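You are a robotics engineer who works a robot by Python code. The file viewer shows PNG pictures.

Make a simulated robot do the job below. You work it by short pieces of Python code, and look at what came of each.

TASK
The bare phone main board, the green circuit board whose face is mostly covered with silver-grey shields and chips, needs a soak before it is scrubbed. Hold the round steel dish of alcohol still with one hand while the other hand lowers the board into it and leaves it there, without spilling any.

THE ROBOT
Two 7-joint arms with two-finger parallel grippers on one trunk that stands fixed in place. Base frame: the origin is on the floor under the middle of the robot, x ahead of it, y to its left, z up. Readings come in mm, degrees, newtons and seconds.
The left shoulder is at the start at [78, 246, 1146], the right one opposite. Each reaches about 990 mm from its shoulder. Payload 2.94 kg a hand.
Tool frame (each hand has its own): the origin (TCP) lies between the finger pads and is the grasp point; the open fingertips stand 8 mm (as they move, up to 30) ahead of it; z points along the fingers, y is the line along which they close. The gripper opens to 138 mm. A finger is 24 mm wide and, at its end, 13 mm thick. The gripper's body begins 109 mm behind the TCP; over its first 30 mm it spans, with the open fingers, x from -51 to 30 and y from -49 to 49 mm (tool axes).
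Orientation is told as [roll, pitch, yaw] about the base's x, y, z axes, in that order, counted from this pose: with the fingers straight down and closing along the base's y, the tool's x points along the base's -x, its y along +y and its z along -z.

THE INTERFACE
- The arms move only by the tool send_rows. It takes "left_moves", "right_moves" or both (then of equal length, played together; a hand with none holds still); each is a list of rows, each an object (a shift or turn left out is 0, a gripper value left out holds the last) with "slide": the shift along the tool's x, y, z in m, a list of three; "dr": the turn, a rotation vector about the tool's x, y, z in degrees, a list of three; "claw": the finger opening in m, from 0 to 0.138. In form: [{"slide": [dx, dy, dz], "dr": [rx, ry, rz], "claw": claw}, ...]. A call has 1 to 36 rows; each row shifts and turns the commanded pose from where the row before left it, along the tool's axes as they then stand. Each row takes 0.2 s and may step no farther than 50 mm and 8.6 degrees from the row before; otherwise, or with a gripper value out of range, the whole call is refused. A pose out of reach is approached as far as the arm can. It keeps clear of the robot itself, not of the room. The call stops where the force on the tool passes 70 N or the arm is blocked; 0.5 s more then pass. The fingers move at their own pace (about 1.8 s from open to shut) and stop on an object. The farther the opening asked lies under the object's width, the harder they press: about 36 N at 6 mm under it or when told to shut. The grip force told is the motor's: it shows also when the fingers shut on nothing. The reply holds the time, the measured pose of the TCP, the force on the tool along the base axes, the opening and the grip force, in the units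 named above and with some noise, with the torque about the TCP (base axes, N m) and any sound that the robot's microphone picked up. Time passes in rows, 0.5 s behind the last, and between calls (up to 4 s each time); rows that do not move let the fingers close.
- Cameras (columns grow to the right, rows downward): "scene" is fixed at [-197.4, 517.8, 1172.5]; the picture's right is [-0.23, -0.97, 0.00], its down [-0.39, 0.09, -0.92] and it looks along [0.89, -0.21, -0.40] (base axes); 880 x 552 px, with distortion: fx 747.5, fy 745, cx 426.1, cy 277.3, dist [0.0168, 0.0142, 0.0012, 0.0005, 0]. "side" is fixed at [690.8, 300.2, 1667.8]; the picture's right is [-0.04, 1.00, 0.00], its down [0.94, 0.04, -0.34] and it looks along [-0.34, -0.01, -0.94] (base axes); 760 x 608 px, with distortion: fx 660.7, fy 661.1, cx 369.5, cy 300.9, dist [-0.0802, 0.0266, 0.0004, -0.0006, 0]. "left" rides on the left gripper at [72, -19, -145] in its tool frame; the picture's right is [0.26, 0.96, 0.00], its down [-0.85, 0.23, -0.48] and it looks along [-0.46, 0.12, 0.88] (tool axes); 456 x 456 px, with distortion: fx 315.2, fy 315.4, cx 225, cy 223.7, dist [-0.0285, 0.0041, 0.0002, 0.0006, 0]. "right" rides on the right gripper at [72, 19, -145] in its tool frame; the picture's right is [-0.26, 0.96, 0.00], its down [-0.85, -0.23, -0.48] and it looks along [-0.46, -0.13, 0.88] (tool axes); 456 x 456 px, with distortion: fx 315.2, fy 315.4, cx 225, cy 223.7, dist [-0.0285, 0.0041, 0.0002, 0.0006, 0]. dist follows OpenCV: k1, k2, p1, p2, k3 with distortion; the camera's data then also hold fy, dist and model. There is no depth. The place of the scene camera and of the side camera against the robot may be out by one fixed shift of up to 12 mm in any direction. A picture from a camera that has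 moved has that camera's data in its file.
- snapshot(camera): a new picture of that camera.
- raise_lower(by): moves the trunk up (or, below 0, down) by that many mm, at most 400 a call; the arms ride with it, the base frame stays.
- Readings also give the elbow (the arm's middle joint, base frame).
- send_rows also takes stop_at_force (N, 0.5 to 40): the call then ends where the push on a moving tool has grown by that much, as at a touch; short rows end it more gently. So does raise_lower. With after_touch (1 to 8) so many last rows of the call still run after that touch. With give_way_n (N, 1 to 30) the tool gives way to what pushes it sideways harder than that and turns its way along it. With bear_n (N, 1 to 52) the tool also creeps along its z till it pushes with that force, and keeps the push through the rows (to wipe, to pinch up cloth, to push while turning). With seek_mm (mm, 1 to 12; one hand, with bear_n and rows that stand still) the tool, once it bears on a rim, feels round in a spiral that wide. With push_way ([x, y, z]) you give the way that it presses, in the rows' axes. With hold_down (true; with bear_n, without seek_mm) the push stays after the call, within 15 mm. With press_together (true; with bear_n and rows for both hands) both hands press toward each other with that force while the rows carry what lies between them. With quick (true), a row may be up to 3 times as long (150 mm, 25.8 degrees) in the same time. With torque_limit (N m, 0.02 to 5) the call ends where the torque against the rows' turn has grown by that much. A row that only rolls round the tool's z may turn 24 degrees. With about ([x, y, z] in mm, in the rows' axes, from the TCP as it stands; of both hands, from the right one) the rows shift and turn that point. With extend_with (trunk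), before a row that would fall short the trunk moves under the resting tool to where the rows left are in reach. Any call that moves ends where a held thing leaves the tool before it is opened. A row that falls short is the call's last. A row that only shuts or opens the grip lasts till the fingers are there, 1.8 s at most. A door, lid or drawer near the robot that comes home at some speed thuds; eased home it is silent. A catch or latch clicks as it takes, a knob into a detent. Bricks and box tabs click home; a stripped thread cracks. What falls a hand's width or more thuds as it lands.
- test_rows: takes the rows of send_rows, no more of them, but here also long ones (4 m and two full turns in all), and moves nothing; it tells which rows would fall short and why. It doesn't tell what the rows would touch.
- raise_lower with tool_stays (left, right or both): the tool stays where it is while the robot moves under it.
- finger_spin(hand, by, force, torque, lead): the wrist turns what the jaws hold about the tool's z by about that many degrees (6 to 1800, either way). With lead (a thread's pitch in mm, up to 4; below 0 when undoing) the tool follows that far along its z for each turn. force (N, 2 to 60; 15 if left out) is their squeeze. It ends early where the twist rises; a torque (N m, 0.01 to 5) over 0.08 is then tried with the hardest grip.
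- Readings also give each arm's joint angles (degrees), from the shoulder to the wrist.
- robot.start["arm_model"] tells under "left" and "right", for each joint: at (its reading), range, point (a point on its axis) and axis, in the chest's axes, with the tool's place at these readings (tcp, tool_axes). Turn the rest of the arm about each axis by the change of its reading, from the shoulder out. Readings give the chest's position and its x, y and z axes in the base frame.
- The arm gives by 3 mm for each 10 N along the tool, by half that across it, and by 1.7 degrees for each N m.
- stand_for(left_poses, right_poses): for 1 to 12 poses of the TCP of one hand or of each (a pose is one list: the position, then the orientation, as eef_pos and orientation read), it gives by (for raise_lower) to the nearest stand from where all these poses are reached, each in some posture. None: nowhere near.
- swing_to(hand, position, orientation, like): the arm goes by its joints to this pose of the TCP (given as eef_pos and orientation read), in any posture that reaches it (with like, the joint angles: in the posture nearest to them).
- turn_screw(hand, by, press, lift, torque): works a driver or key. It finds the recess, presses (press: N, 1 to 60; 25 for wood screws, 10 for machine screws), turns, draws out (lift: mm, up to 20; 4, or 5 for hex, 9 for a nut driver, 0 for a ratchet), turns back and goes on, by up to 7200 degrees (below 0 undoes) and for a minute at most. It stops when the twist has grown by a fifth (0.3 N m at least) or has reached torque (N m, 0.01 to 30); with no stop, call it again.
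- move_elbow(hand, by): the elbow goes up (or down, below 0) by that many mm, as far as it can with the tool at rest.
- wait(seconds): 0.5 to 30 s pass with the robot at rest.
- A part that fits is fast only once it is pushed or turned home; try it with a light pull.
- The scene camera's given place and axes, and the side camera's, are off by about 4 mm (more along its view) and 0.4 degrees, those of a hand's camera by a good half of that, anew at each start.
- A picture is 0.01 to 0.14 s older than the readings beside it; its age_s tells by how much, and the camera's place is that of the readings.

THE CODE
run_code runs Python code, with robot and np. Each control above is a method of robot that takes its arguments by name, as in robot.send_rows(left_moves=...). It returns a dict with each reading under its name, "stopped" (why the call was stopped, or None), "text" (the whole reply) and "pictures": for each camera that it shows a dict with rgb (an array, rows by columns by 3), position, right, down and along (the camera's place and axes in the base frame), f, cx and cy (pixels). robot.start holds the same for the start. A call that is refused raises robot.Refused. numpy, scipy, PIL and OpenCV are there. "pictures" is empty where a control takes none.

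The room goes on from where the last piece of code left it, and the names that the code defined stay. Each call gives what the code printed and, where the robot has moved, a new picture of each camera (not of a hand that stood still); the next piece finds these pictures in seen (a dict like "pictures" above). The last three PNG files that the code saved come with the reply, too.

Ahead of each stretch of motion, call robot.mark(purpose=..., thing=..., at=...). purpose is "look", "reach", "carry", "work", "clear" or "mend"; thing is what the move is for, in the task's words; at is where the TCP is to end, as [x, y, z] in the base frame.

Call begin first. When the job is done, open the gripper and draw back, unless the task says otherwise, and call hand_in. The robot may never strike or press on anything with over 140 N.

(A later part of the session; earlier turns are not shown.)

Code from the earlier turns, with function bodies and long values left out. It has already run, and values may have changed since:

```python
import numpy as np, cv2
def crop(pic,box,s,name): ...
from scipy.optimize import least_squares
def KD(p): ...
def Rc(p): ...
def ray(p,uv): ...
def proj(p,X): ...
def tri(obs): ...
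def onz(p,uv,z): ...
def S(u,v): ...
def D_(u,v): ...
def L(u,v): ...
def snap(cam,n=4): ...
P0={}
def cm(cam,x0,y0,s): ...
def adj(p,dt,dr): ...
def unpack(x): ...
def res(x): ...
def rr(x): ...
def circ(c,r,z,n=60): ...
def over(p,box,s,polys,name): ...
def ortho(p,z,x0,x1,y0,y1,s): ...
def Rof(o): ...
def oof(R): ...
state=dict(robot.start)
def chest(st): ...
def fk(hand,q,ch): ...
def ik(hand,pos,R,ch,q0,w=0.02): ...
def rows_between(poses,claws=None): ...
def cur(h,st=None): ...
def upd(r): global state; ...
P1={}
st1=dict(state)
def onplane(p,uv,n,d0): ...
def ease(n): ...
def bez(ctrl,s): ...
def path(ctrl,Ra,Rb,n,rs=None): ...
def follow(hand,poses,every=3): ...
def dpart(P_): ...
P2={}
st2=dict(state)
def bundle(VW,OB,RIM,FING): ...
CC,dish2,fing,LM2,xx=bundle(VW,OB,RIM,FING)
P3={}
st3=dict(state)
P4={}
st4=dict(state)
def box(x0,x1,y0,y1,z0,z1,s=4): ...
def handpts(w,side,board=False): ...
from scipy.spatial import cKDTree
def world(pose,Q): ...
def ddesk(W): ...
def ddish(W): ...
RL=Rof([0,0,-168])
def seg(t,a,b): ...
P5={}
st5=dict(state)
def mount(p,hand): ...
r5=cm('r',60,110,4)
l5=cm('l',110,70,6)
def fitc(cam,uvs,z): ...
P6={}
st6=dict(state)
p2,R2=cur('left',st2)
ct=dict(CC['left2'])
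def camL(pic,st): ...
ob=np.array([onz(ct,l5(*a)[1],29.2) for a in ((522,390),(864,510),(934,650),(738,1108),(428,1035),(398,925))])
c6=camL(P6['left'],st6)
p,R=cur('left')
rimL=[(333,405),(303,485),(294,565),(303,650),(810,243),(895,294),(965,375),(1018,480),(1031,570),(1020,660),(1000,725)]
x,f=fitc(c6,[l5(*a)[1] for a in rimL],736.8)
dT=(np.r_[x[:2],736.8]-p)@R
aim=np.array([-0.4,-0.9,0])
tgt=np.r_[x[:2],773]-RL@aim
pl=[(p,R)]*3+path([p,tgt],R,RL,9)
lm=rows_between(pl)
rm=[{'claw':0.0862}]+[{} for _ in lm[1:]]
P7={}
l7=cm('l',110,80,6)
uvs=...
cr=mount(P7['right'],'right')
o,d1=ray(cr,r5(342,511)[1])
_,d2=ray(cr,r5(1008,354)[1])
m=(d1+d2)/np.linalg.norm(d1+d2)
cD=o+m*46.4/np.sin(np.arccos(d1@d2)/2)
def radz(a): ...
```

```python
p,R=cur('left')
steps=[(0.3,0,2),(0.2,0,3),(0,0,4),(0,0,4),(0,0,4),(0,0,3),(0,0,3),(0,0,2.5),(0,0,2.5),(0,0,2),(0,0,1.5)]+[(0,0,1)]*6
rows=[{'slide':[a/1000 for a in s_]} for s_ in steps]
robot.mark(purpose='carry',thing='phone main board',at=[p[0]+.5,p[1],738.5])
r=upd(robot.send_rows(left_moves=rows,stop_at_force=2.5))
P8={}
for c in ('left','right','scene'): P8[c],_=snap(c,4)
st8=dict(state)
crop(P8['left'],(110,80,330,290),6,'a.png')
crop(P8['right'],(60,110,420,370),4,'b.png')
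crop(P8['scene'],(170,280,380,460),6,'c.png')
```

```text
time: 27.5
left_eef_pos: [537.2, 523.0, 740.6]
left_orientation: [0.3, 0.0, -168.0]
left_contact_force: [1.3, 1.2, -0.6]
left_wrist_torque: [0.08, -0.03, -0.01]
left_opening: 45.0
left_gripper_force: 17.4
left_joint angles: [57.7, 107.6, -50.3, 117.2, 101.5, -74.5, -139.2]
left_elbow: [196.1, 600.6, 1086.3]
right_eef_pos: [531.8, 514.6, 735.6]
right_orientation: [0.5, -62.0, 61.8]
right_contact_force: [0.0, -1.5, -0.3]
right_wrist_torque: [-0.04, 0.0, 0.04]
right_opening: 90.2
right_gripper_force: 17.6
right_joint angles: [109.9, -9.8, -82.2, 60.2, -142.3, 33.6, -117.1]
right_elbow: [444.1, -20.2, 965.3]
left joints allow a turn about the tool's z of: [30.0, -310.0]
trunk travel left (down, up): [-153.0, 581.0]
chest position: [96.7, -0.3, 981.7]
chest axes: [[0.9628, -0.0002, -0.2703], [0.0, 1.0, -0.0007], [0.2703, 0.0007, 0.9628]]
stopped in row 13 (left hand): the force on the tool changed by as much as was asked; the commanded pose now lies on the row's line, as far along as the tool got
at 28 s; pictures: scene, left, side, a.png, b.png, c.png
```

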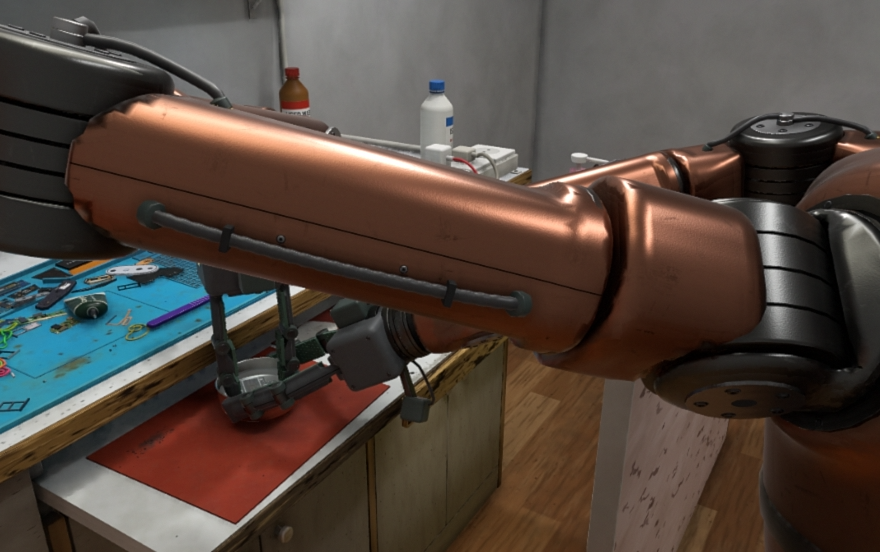

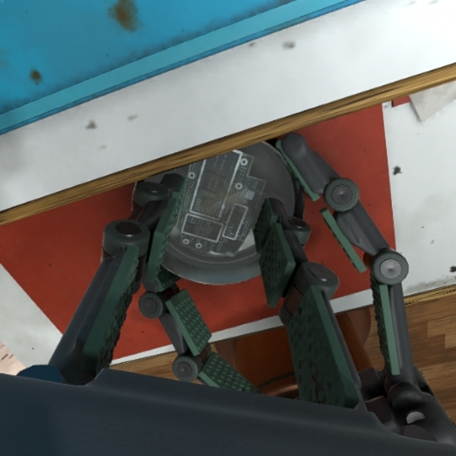

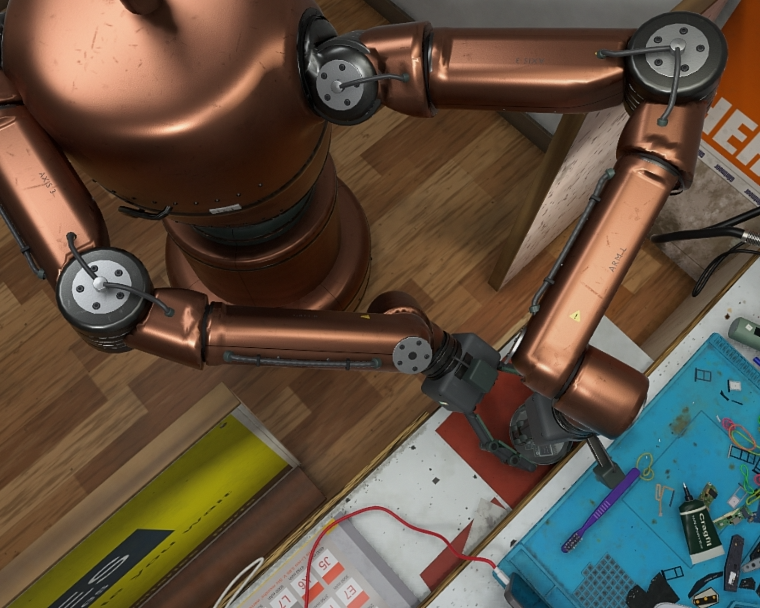

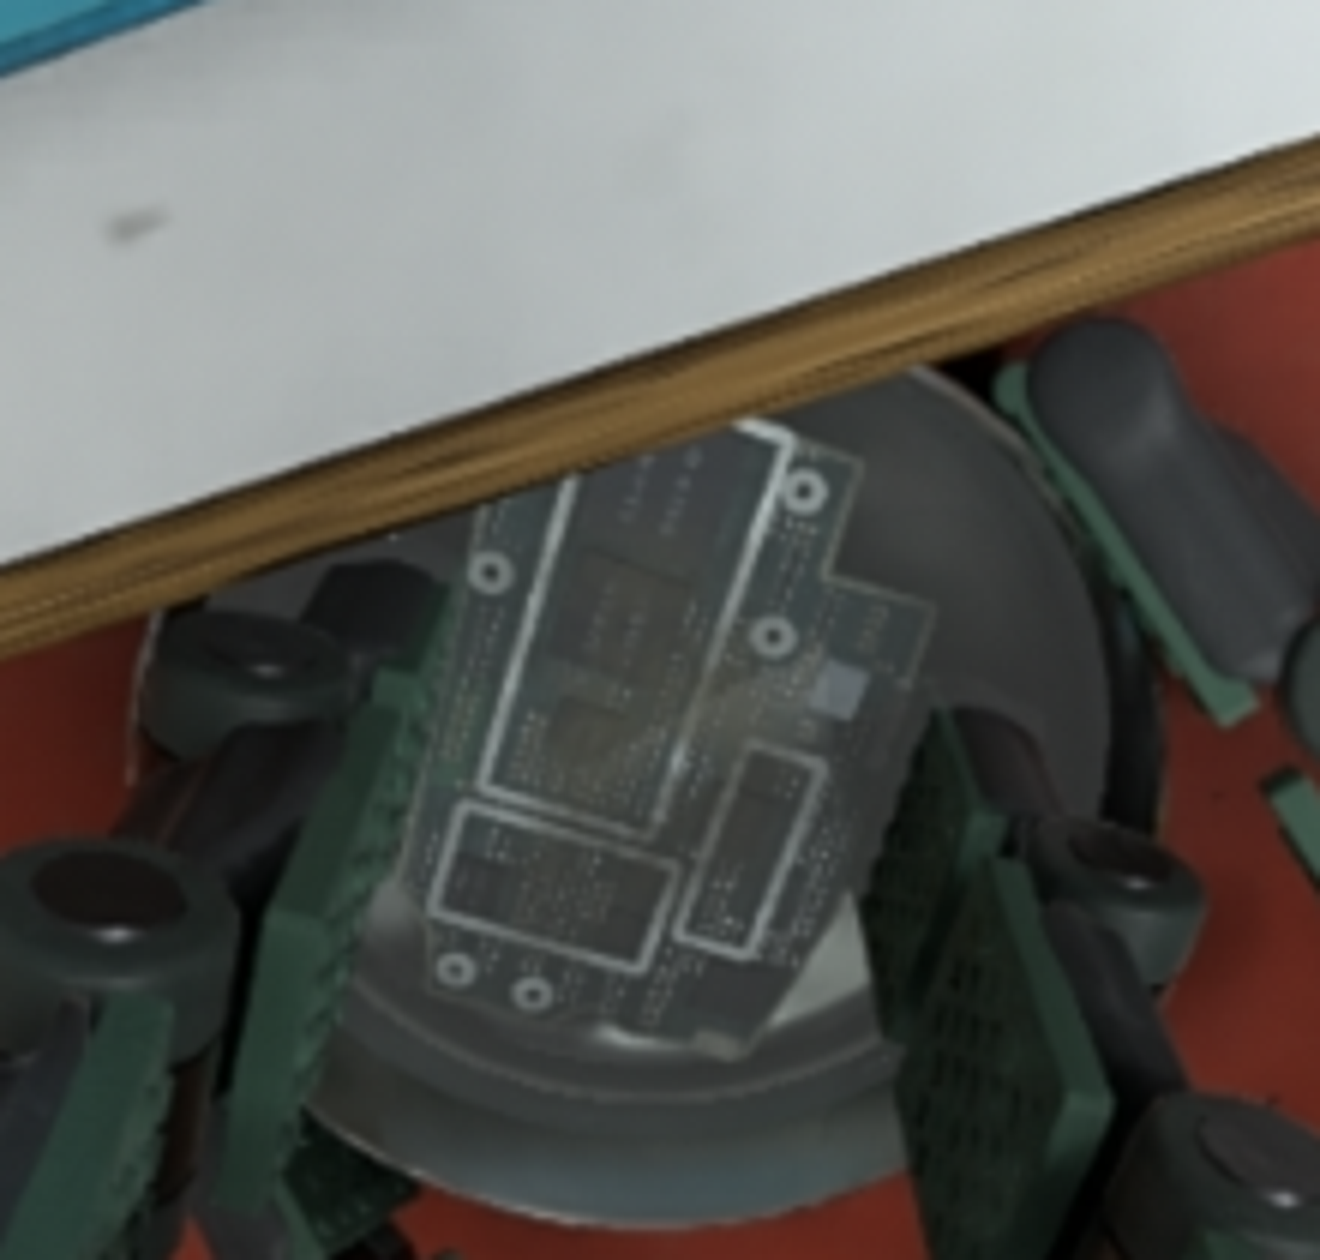

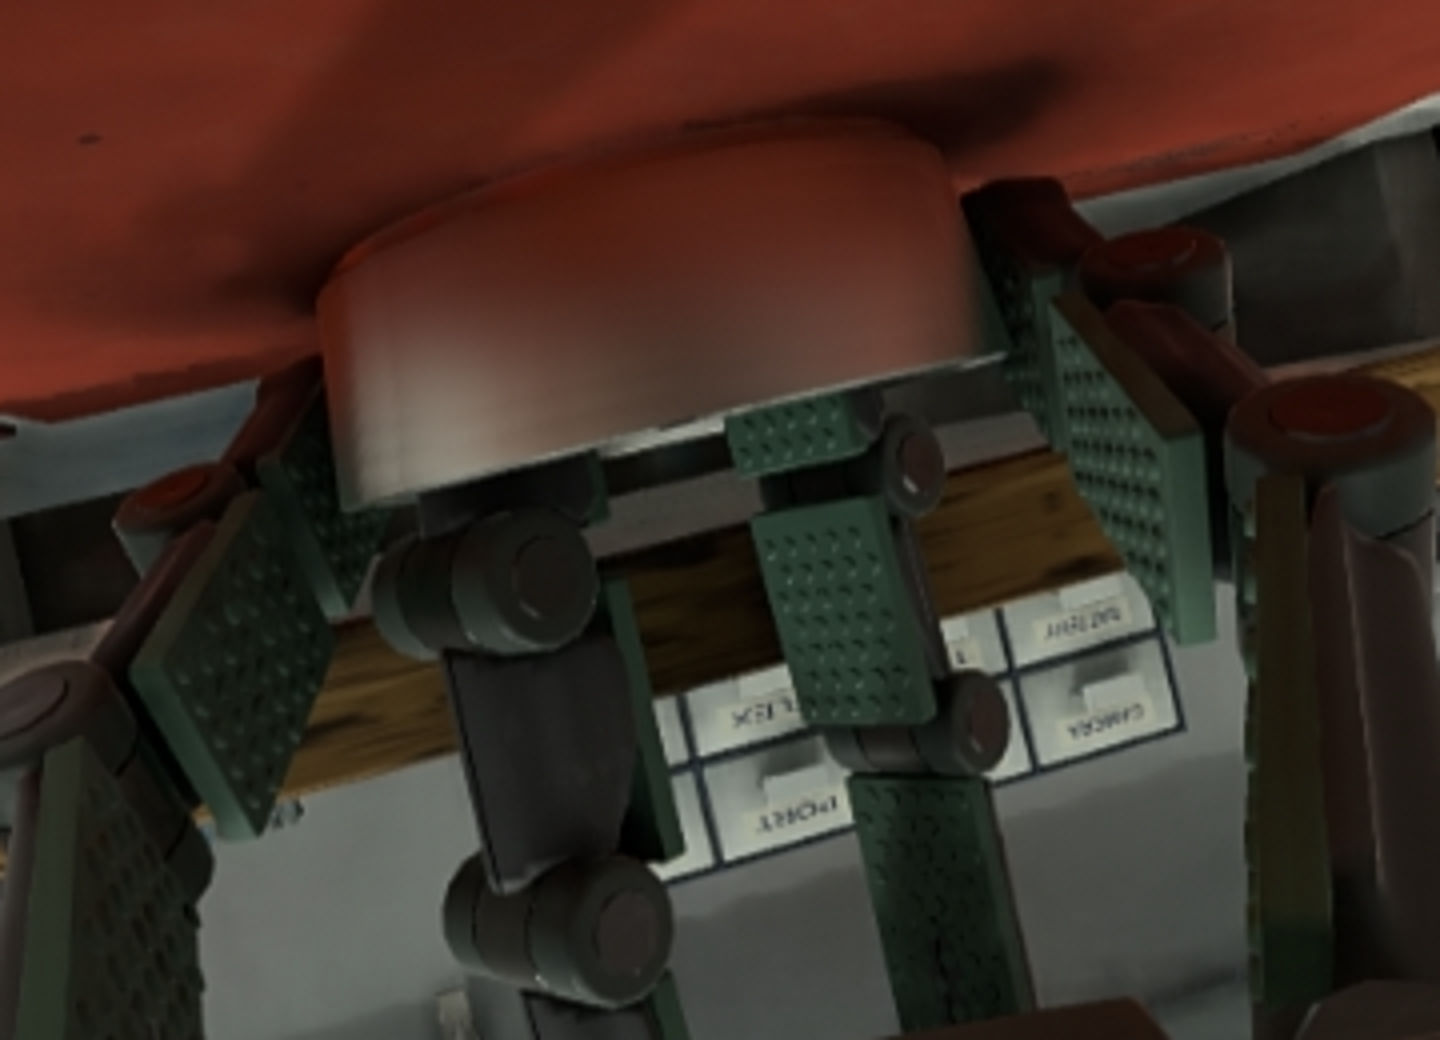

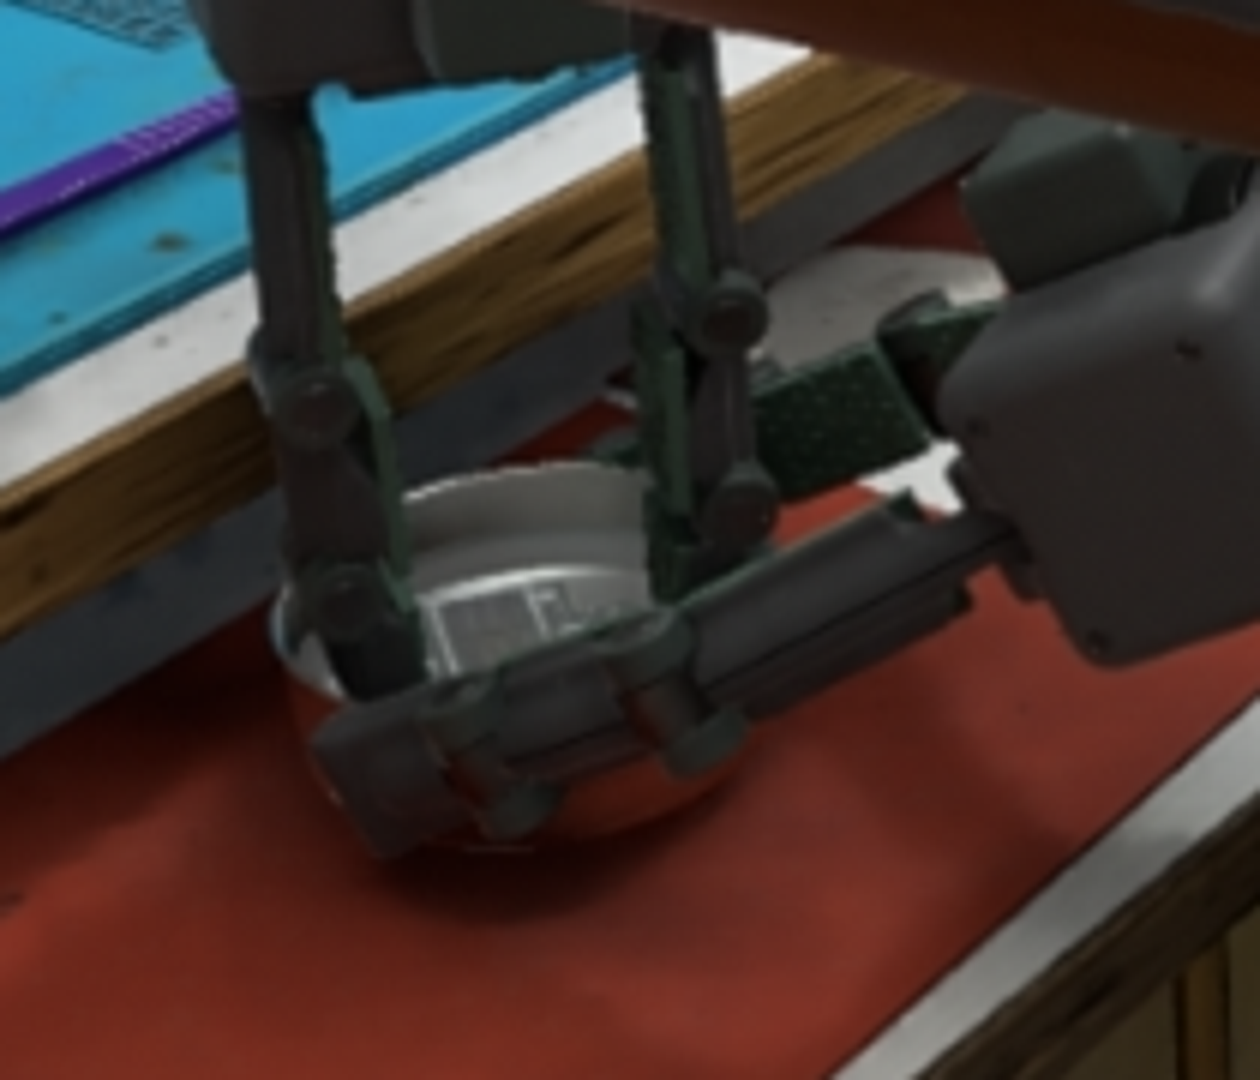

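```python
uvs=[l7(*a)[1] for a in ((157,620),(138,690),(130,770),(915,371),(985,415),(1050,482),(1163,730),(1160,810),(890,1170),(780,1211),(650,1225),(520,1210),(410,1172),(310,1112))]
for z in (2,3,4,5):
    Q=np.array([onz(ct,uv,z) for uv in uvs]); s=least_squares(lambda x:np.linalg.norm(Q[:,:2]-x[:2],axis=1)-x[2],[0,0,46]); print(z,s.x,np.std(s.fun))
p,R=cur('left'); print(R.T@state['left_contact_force'])
print('knuckles',[radz(a) for a in ((372,600),(942,462))])
```

```text
2 [ 1.39 -1.7  44.71] 0.145807048330295
3 [ 0.89 -1.6  45.01] 0.14679753421926323
4 [ 0.4  -1.49 45.32] 0.14778802010822897
5 [-0.1  -1.38 45.62] 0.14877850599719575
[ 1.52 -0.91  0.6 ]
knuckles [(np.float64(45.3), np.float64(12.3)), (np.float64(34.8), np.float64(12.5))]
at 28 s; pictures: none, as the robot has not moved
```

```python
p,R=cur('left')
steps=[(0.6,-0.6,0.2),(0.5,-0.4,0.5),(0,0,0.7),(0,0,0.7),(0,0,0.6),(0,0,0.5)]
rows=[{'slide':[a/1000 for a in s_]} for s_ in steps]+[{},{}]
robot.mark(purpose='carry',thing='phone main board',at=(p+R@[1.1,-1,2.3]).tolist())
r=upd(robot.send_rows(left_moves=rows,stop_at_force=3.5))
P9={}
for c in ('left','right'): P9[c],_=snap(c,4)
st9=dict(state)
crop(P9['left'],(110,80,330,290),6,'a.png')
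crop(P9['right'],(60,110,420,370),4,'b.png')
```

```text
time: 29.0
left_eef_pos: [538.1, 525.6, 742.9]
left_orientation: [0.5, -0.2, -168.1]
left_contact_force: [-2.1, -1.7, -0.4]
left_wrist_torque: [-0.03, 0.05, -0.04]
left_opening: 45.0
left_gripper_force: 16.5
left_joint angles: [57.7, 107.5, -50.3, 116.9, 101.8, -74.5, -139.5]
left_elbow: [197.7, 601.9, 1085.5]
right_eef_pos: [530.9, 516.8, 736.6]
right_orientation: [0.4, -62.1, 61.8]
right_contact_force: [1.5, 1.4, -0.2]
right_wrist_torque: [0.04, -0.01, 0.05]
right_opening: 90.2
right_gripper_force: 17.6
right_joint angles: [110.0, -9.9, -82.2, 59.9, -142.3, 33.5, -117.2]
right_elbow: [442.6, -19.6, 966.9]
left joints allow a turn about the tool's z of: [30.0, -310.0]
trunk travel left (down, up): [-153.0, 581.0]
chest position: [96.7, -0.3, 981.7]
chest axes: [[0.9628, -0.0002, -0.2703], [0.0, 1.0, -0.0007], [0.2703, 0.0007, 0.9628]]
stopped in row 5 (left hand): the force on the tool changed by as much as was asked; the commanded pose now lies on the row's line, as far along as the tool got
at 29 s; pictures: scene, side, a.png, b.png
```

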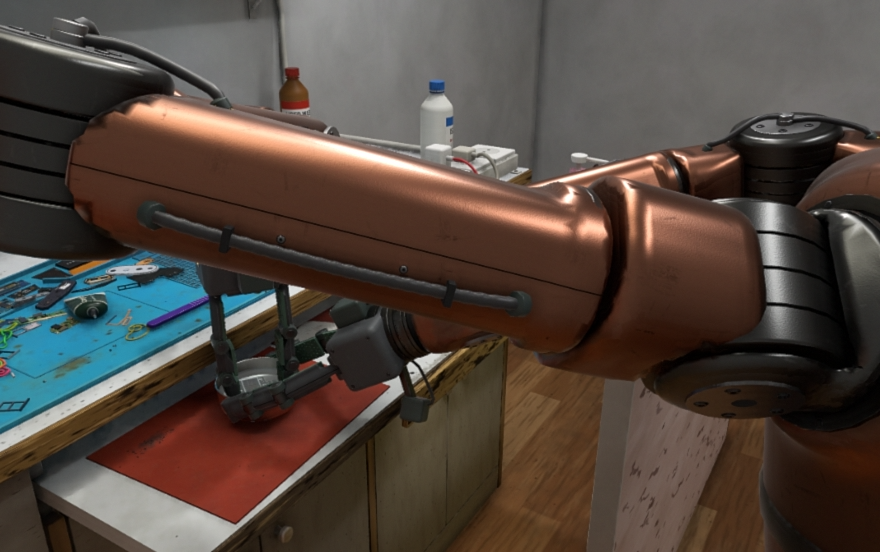

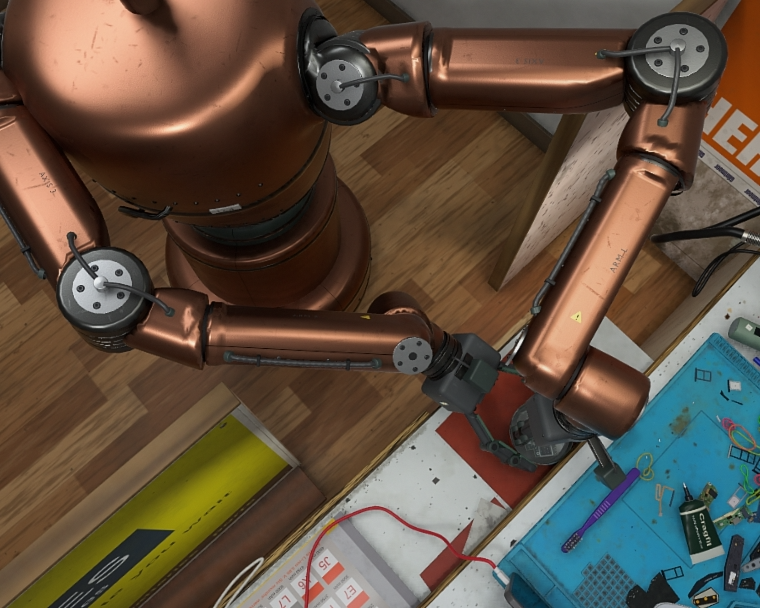

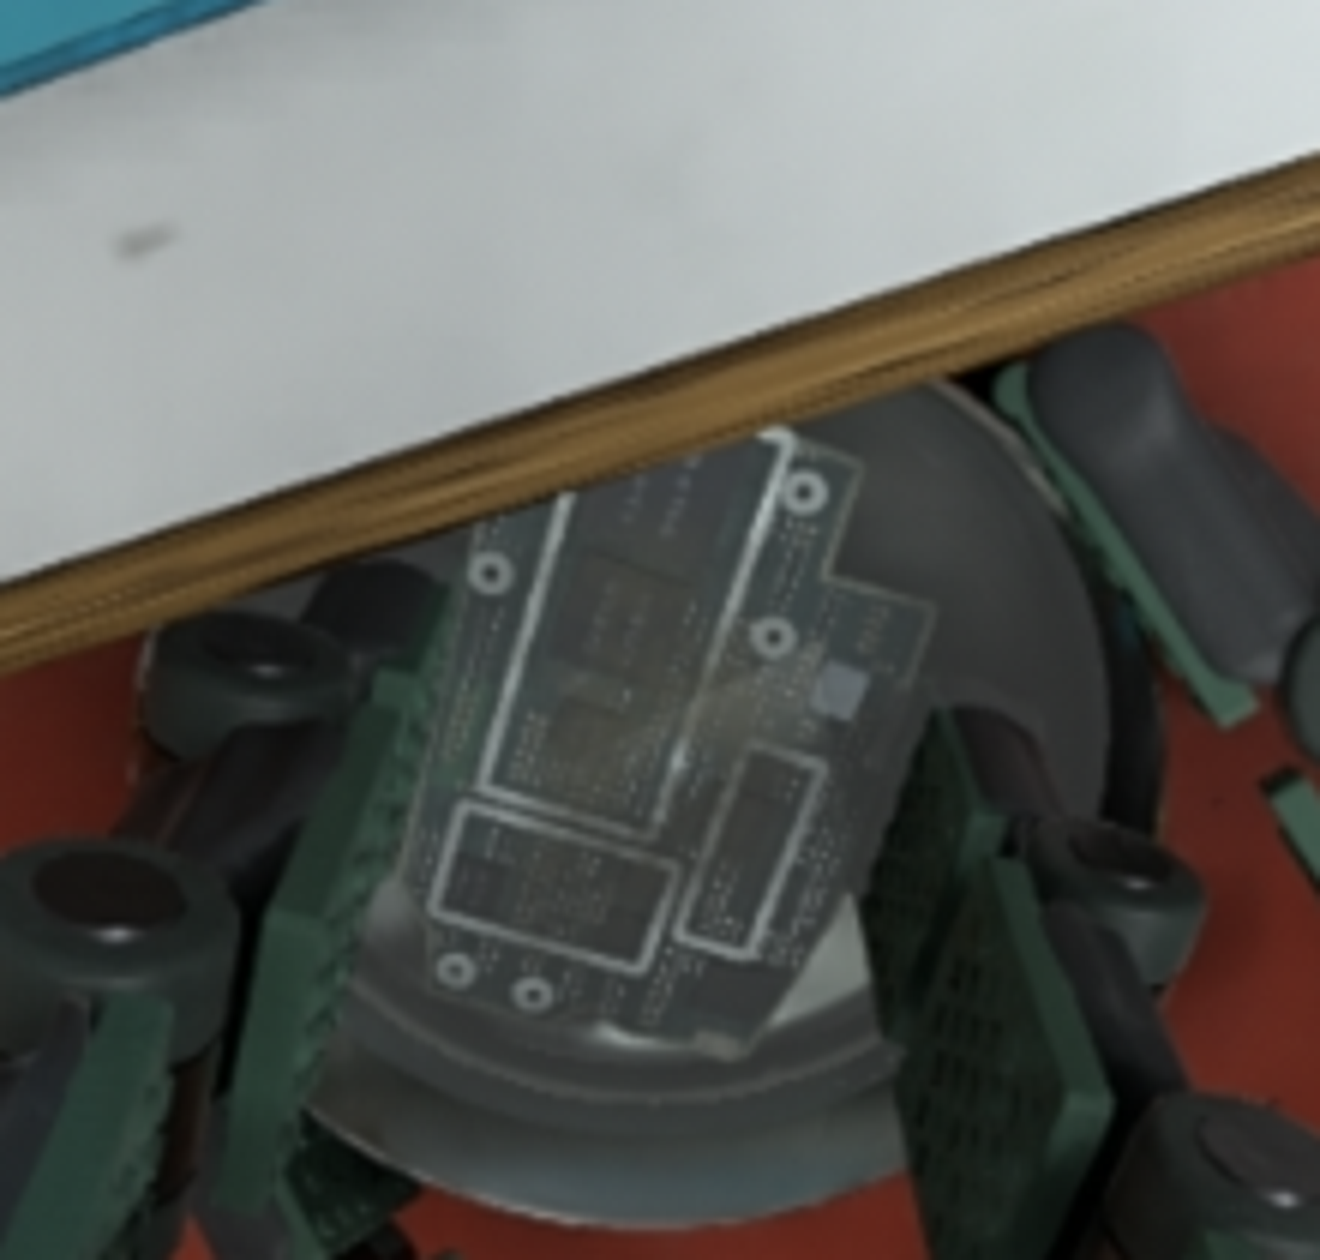

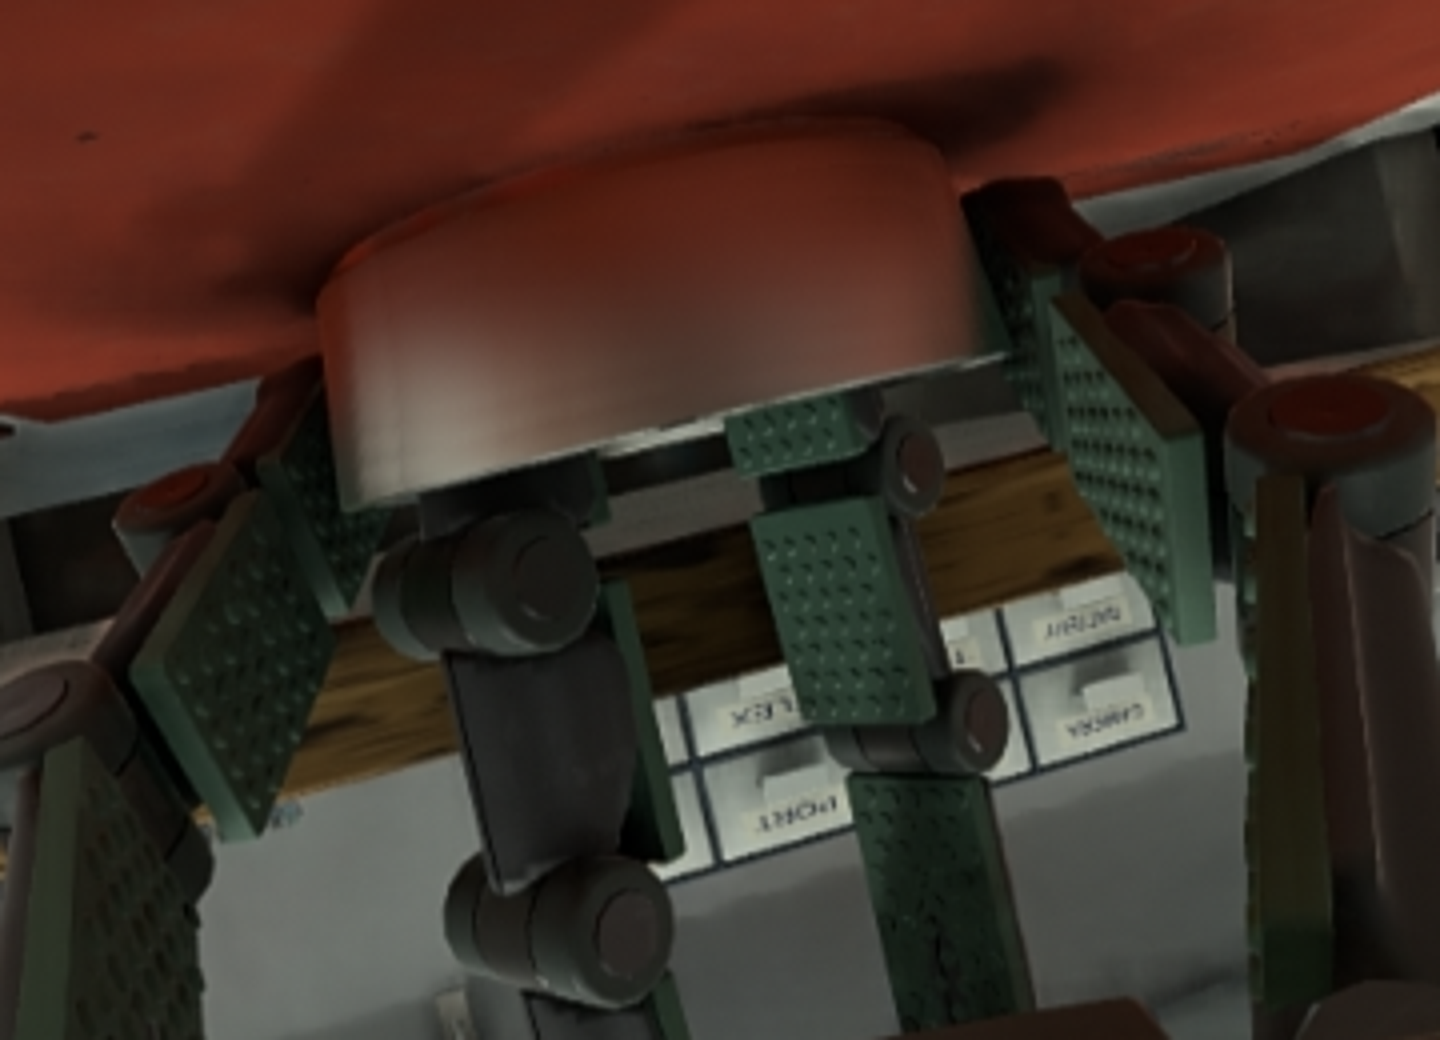

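```python
p,R=cur('left')
robot.mark(purpose='clear',thing='phone main board',at=[p[0],p[1],780])
r=upd(robot.send_rows(left_moves=[{'claw':0.0485},{},{}]))
P10={}
for c in ('left','right'): P10[c],_=snap(c,4)
crop(P10['left'],(110,80,330,290),6,'a.png')
crop(P10['right'],(60,110,420,370),4,'b.png')
```

```text
time: 29.9
left_eef_pos: [537.8, 524.9, 742.5]
left_orientation: [0.0, 0.2, -168.0]
left_contact_force: [-0.6, -1.0, 0.5]
left_mean force: [-0.66, -1.14, 0.14]
left_wrist_torque: [-0.03, 0.03, 0.01]
left_opening: 48.5
left_gripper_force: 0.0
left_joint angles: [57.7, 107.4, -50.2, 116.9, 101.3, -74.6, -139.3]
left_elbow: [197.7, 601.9, 1085.5]
right_eef_pos: [530.8, 516.8, 736.6]
right_orientation: [0.4, -62.1, 61.7]
right_contact_force: [0.7, 0.9, -0.5]
right_mean force: [1.33, 1.13, 0.03]
right_wrist_torque: [0.01, 0.03, 0.0]
right_opening: 90.2
right_gripper_force: 18.0
right_joint angles: [109.9, -9.9, -82.1, 60.0, -142.3, 33.5, -117.1]
right_elbow: [442.6, -19.6, 966.9]
left joints allow a turn about the tool's z of: [30.0, -310.0]
trunk travel left (down, up): [-153.0, 581.0]
chest position: [96.7, -0.3, 981.8]
chest axes: [[0.9628, -0.0002, -0.2703], [0.0, 1.0, -0.0007], [0.2703, 0.0007, 0.9628]]
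at 30 s; pictures: scene, left, side, a.png, b.png
```

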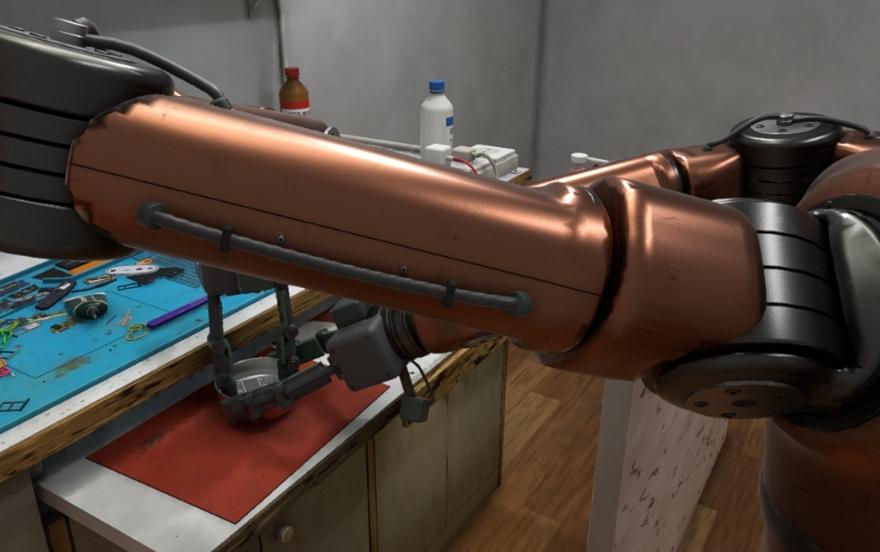

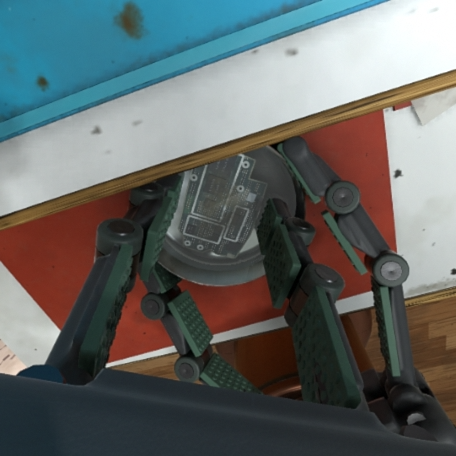

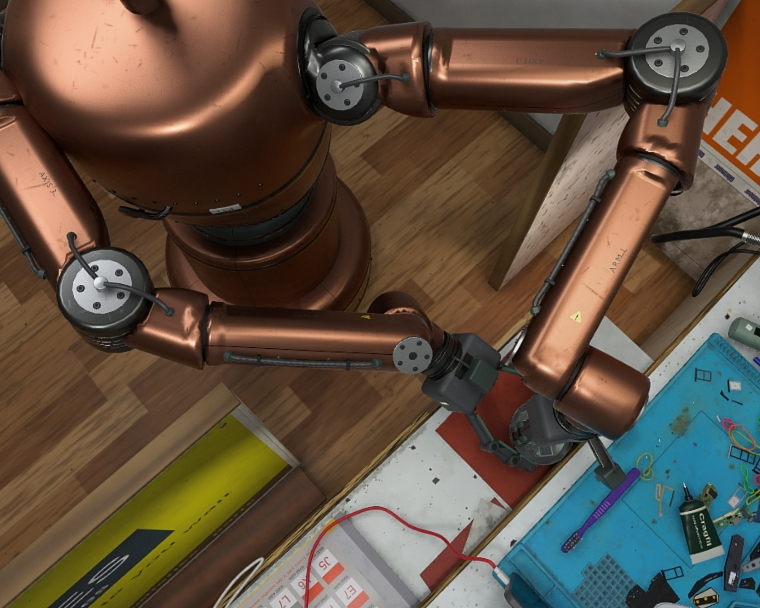

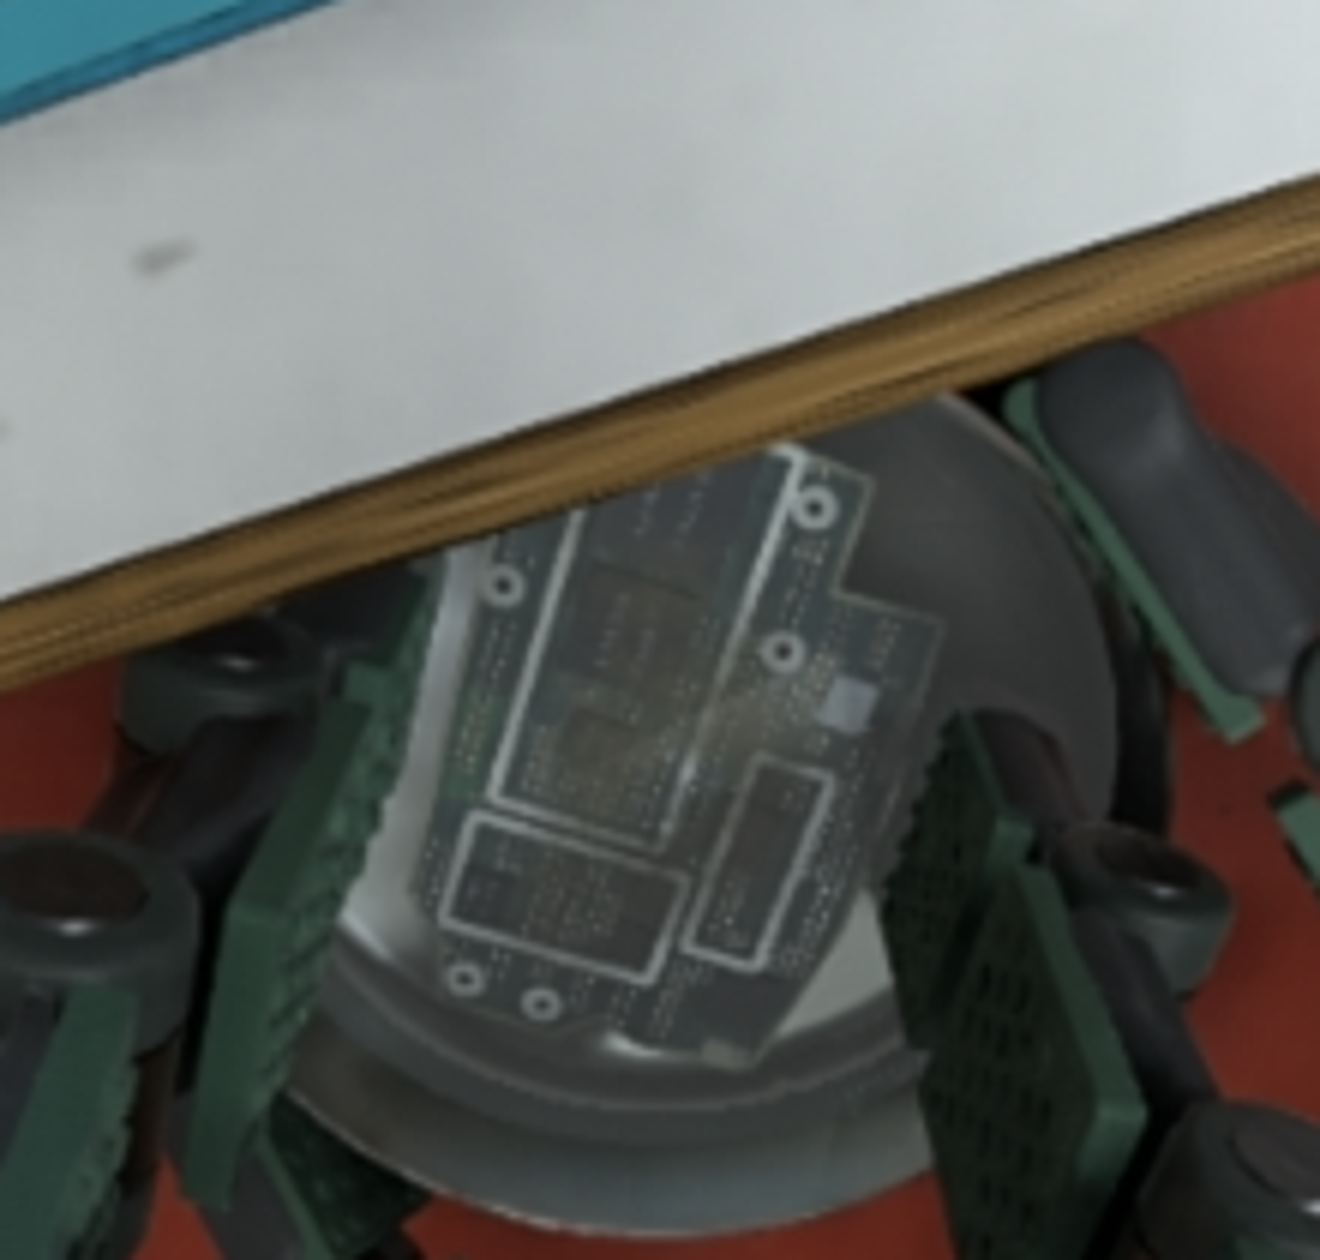

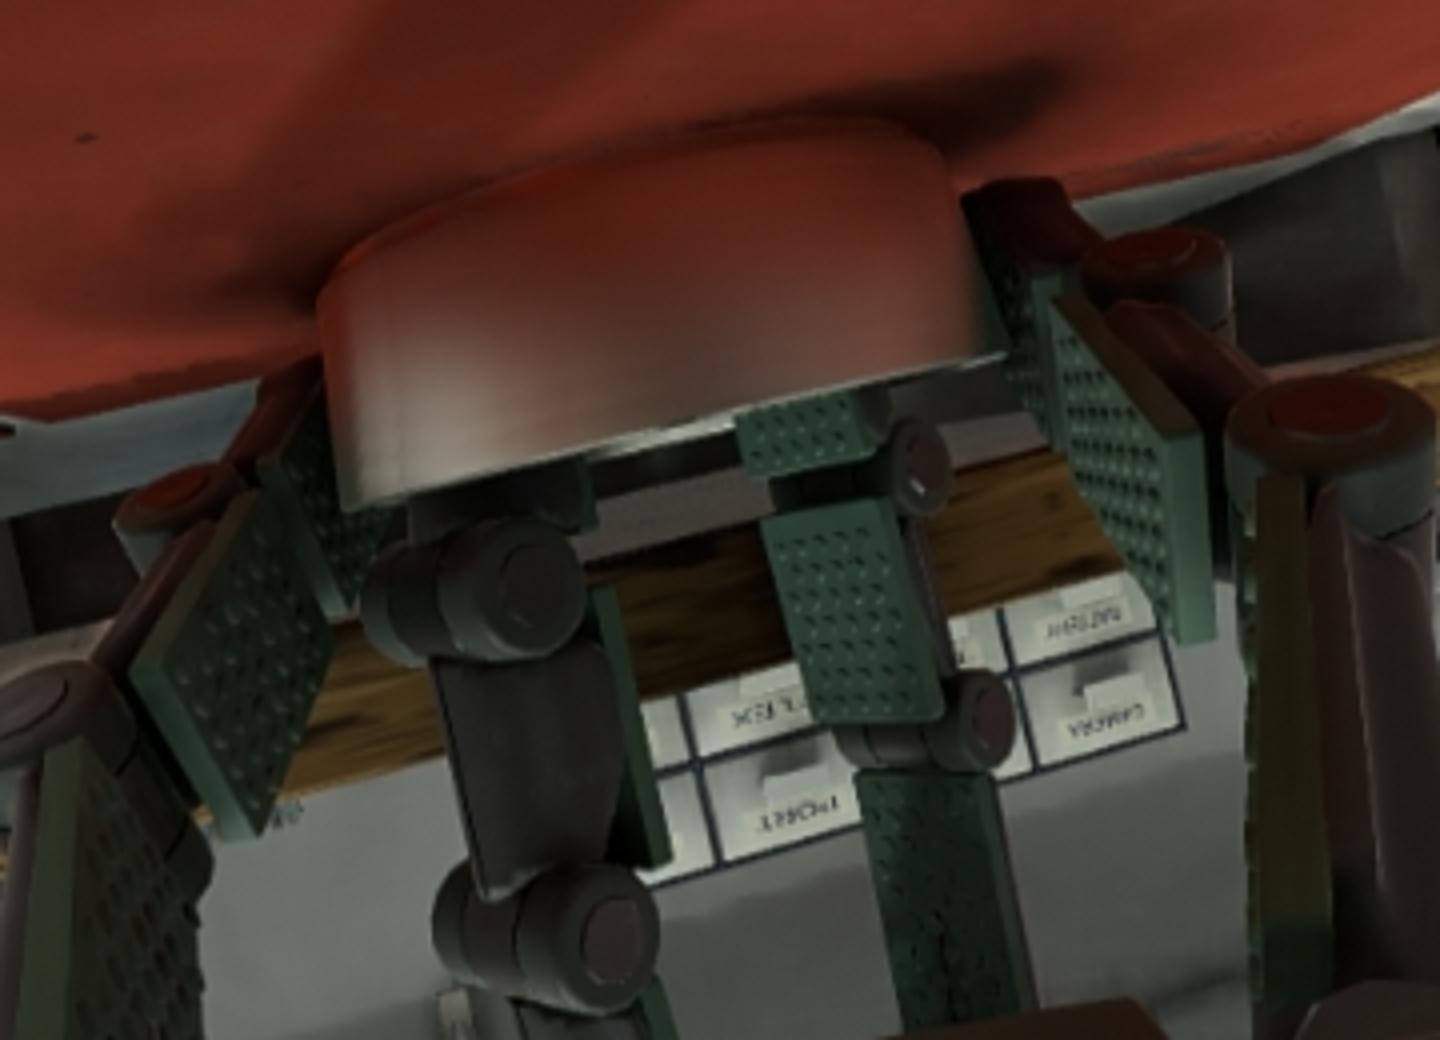

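```python
p,R=cur('left')
off=R@[-0.5,0.7,0]
ps=[(p,R),(p+off*.7+[0,0,1],R)]+[(p+off+[0,0,z],R) for z in (3.5,8,15,24,35,48)]
a=ps[-1][0]; end=np.array([495,565,875.])
for s_ in (0.12,0.27,0.44,0.61,0.76,0.88,0.96,1): ps.append((bez([a,a+[0,0,65],end],s_),R))
cl_=[None]*10+[90]*5
B=cKDTree(world(cur('right'),handpts(91,1)))
print([(round(B.query(world(q,handpts(c or 49,-1)))[0].min()),round(ddesk(world(q,handpts(c or 49,-1))))) for q,c in zip(ps[1:],cl_)])
robot.mark(purpose='clear',thing='phone main board',at=end.tolist())
r=upd(robot.send_rows(left_moves=rows_between(ps,cl_)))
P11={}
for c in ('left','scene','side'): P11[c],_=snap(c,4)
st11=dict(state)
crop(P11['left'],(190,30,370,210),6,'a.png')
crop(P11['side'],(470,360,610,500),7,'b.png')
crop(P11['scene'],(170,280,380,460),6,'c.png')
```

```text
[(3, 10), (3, 11), (3, 10), (3, 10), (7, 10), (7, 10), (10, 14), (20, 16), (34, 20), (50, 32), (47, 46), (54, 57), (59, 63), (62, 67), (64, 68)]
time: 33.5
left_eef_pos: [496.6, 567.0, 873.3]
left_orientation: [0.1, 0.3, -168.1]
left_contact_force: [0.0, -0.6, 0.5]
left_wrist_torque: [-0.04, 0.02, 0.0]
left_opening: 90.1
left_gripper_force: 0.1
left_joint angles: [63.5, 120.1, -44.6, 113.3, 115.4, -85.3, -150.0]
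left_elbow: [137.0, 586.6, 1145.0]
right_eef_pos: [530.9, 516.9, 736.7]
right_orientation: [0.3, -62.0, 61.7]
right_contact_force: [-0.2, 0.5, 0.6]
right_wrist_torque: [0.02, -0.03, 0.0]
right_opening: 90.2
right_gripper_force: 18.3
right_joint angles: [110.0, -9.9, -82.2, 59.9, -142.2, 33.5, -117.2]
right_elbow: [441.5, -18.8, 963.3]
left joints allow a turn about the tool's z of: [20.0, -340.0]
trunk travel left (down, up): [-153.0, 581.0]
chest position: [96.7, -0.3, 981.8]
chest axes: [[0.9628, -0.0002, -0.2703], [0.0, 1.0, -0.0007], [0.2703, 0.0007, 0.9628]]
at 33 s; pictures: scene, left, side, a.png, b.png, c.png
```

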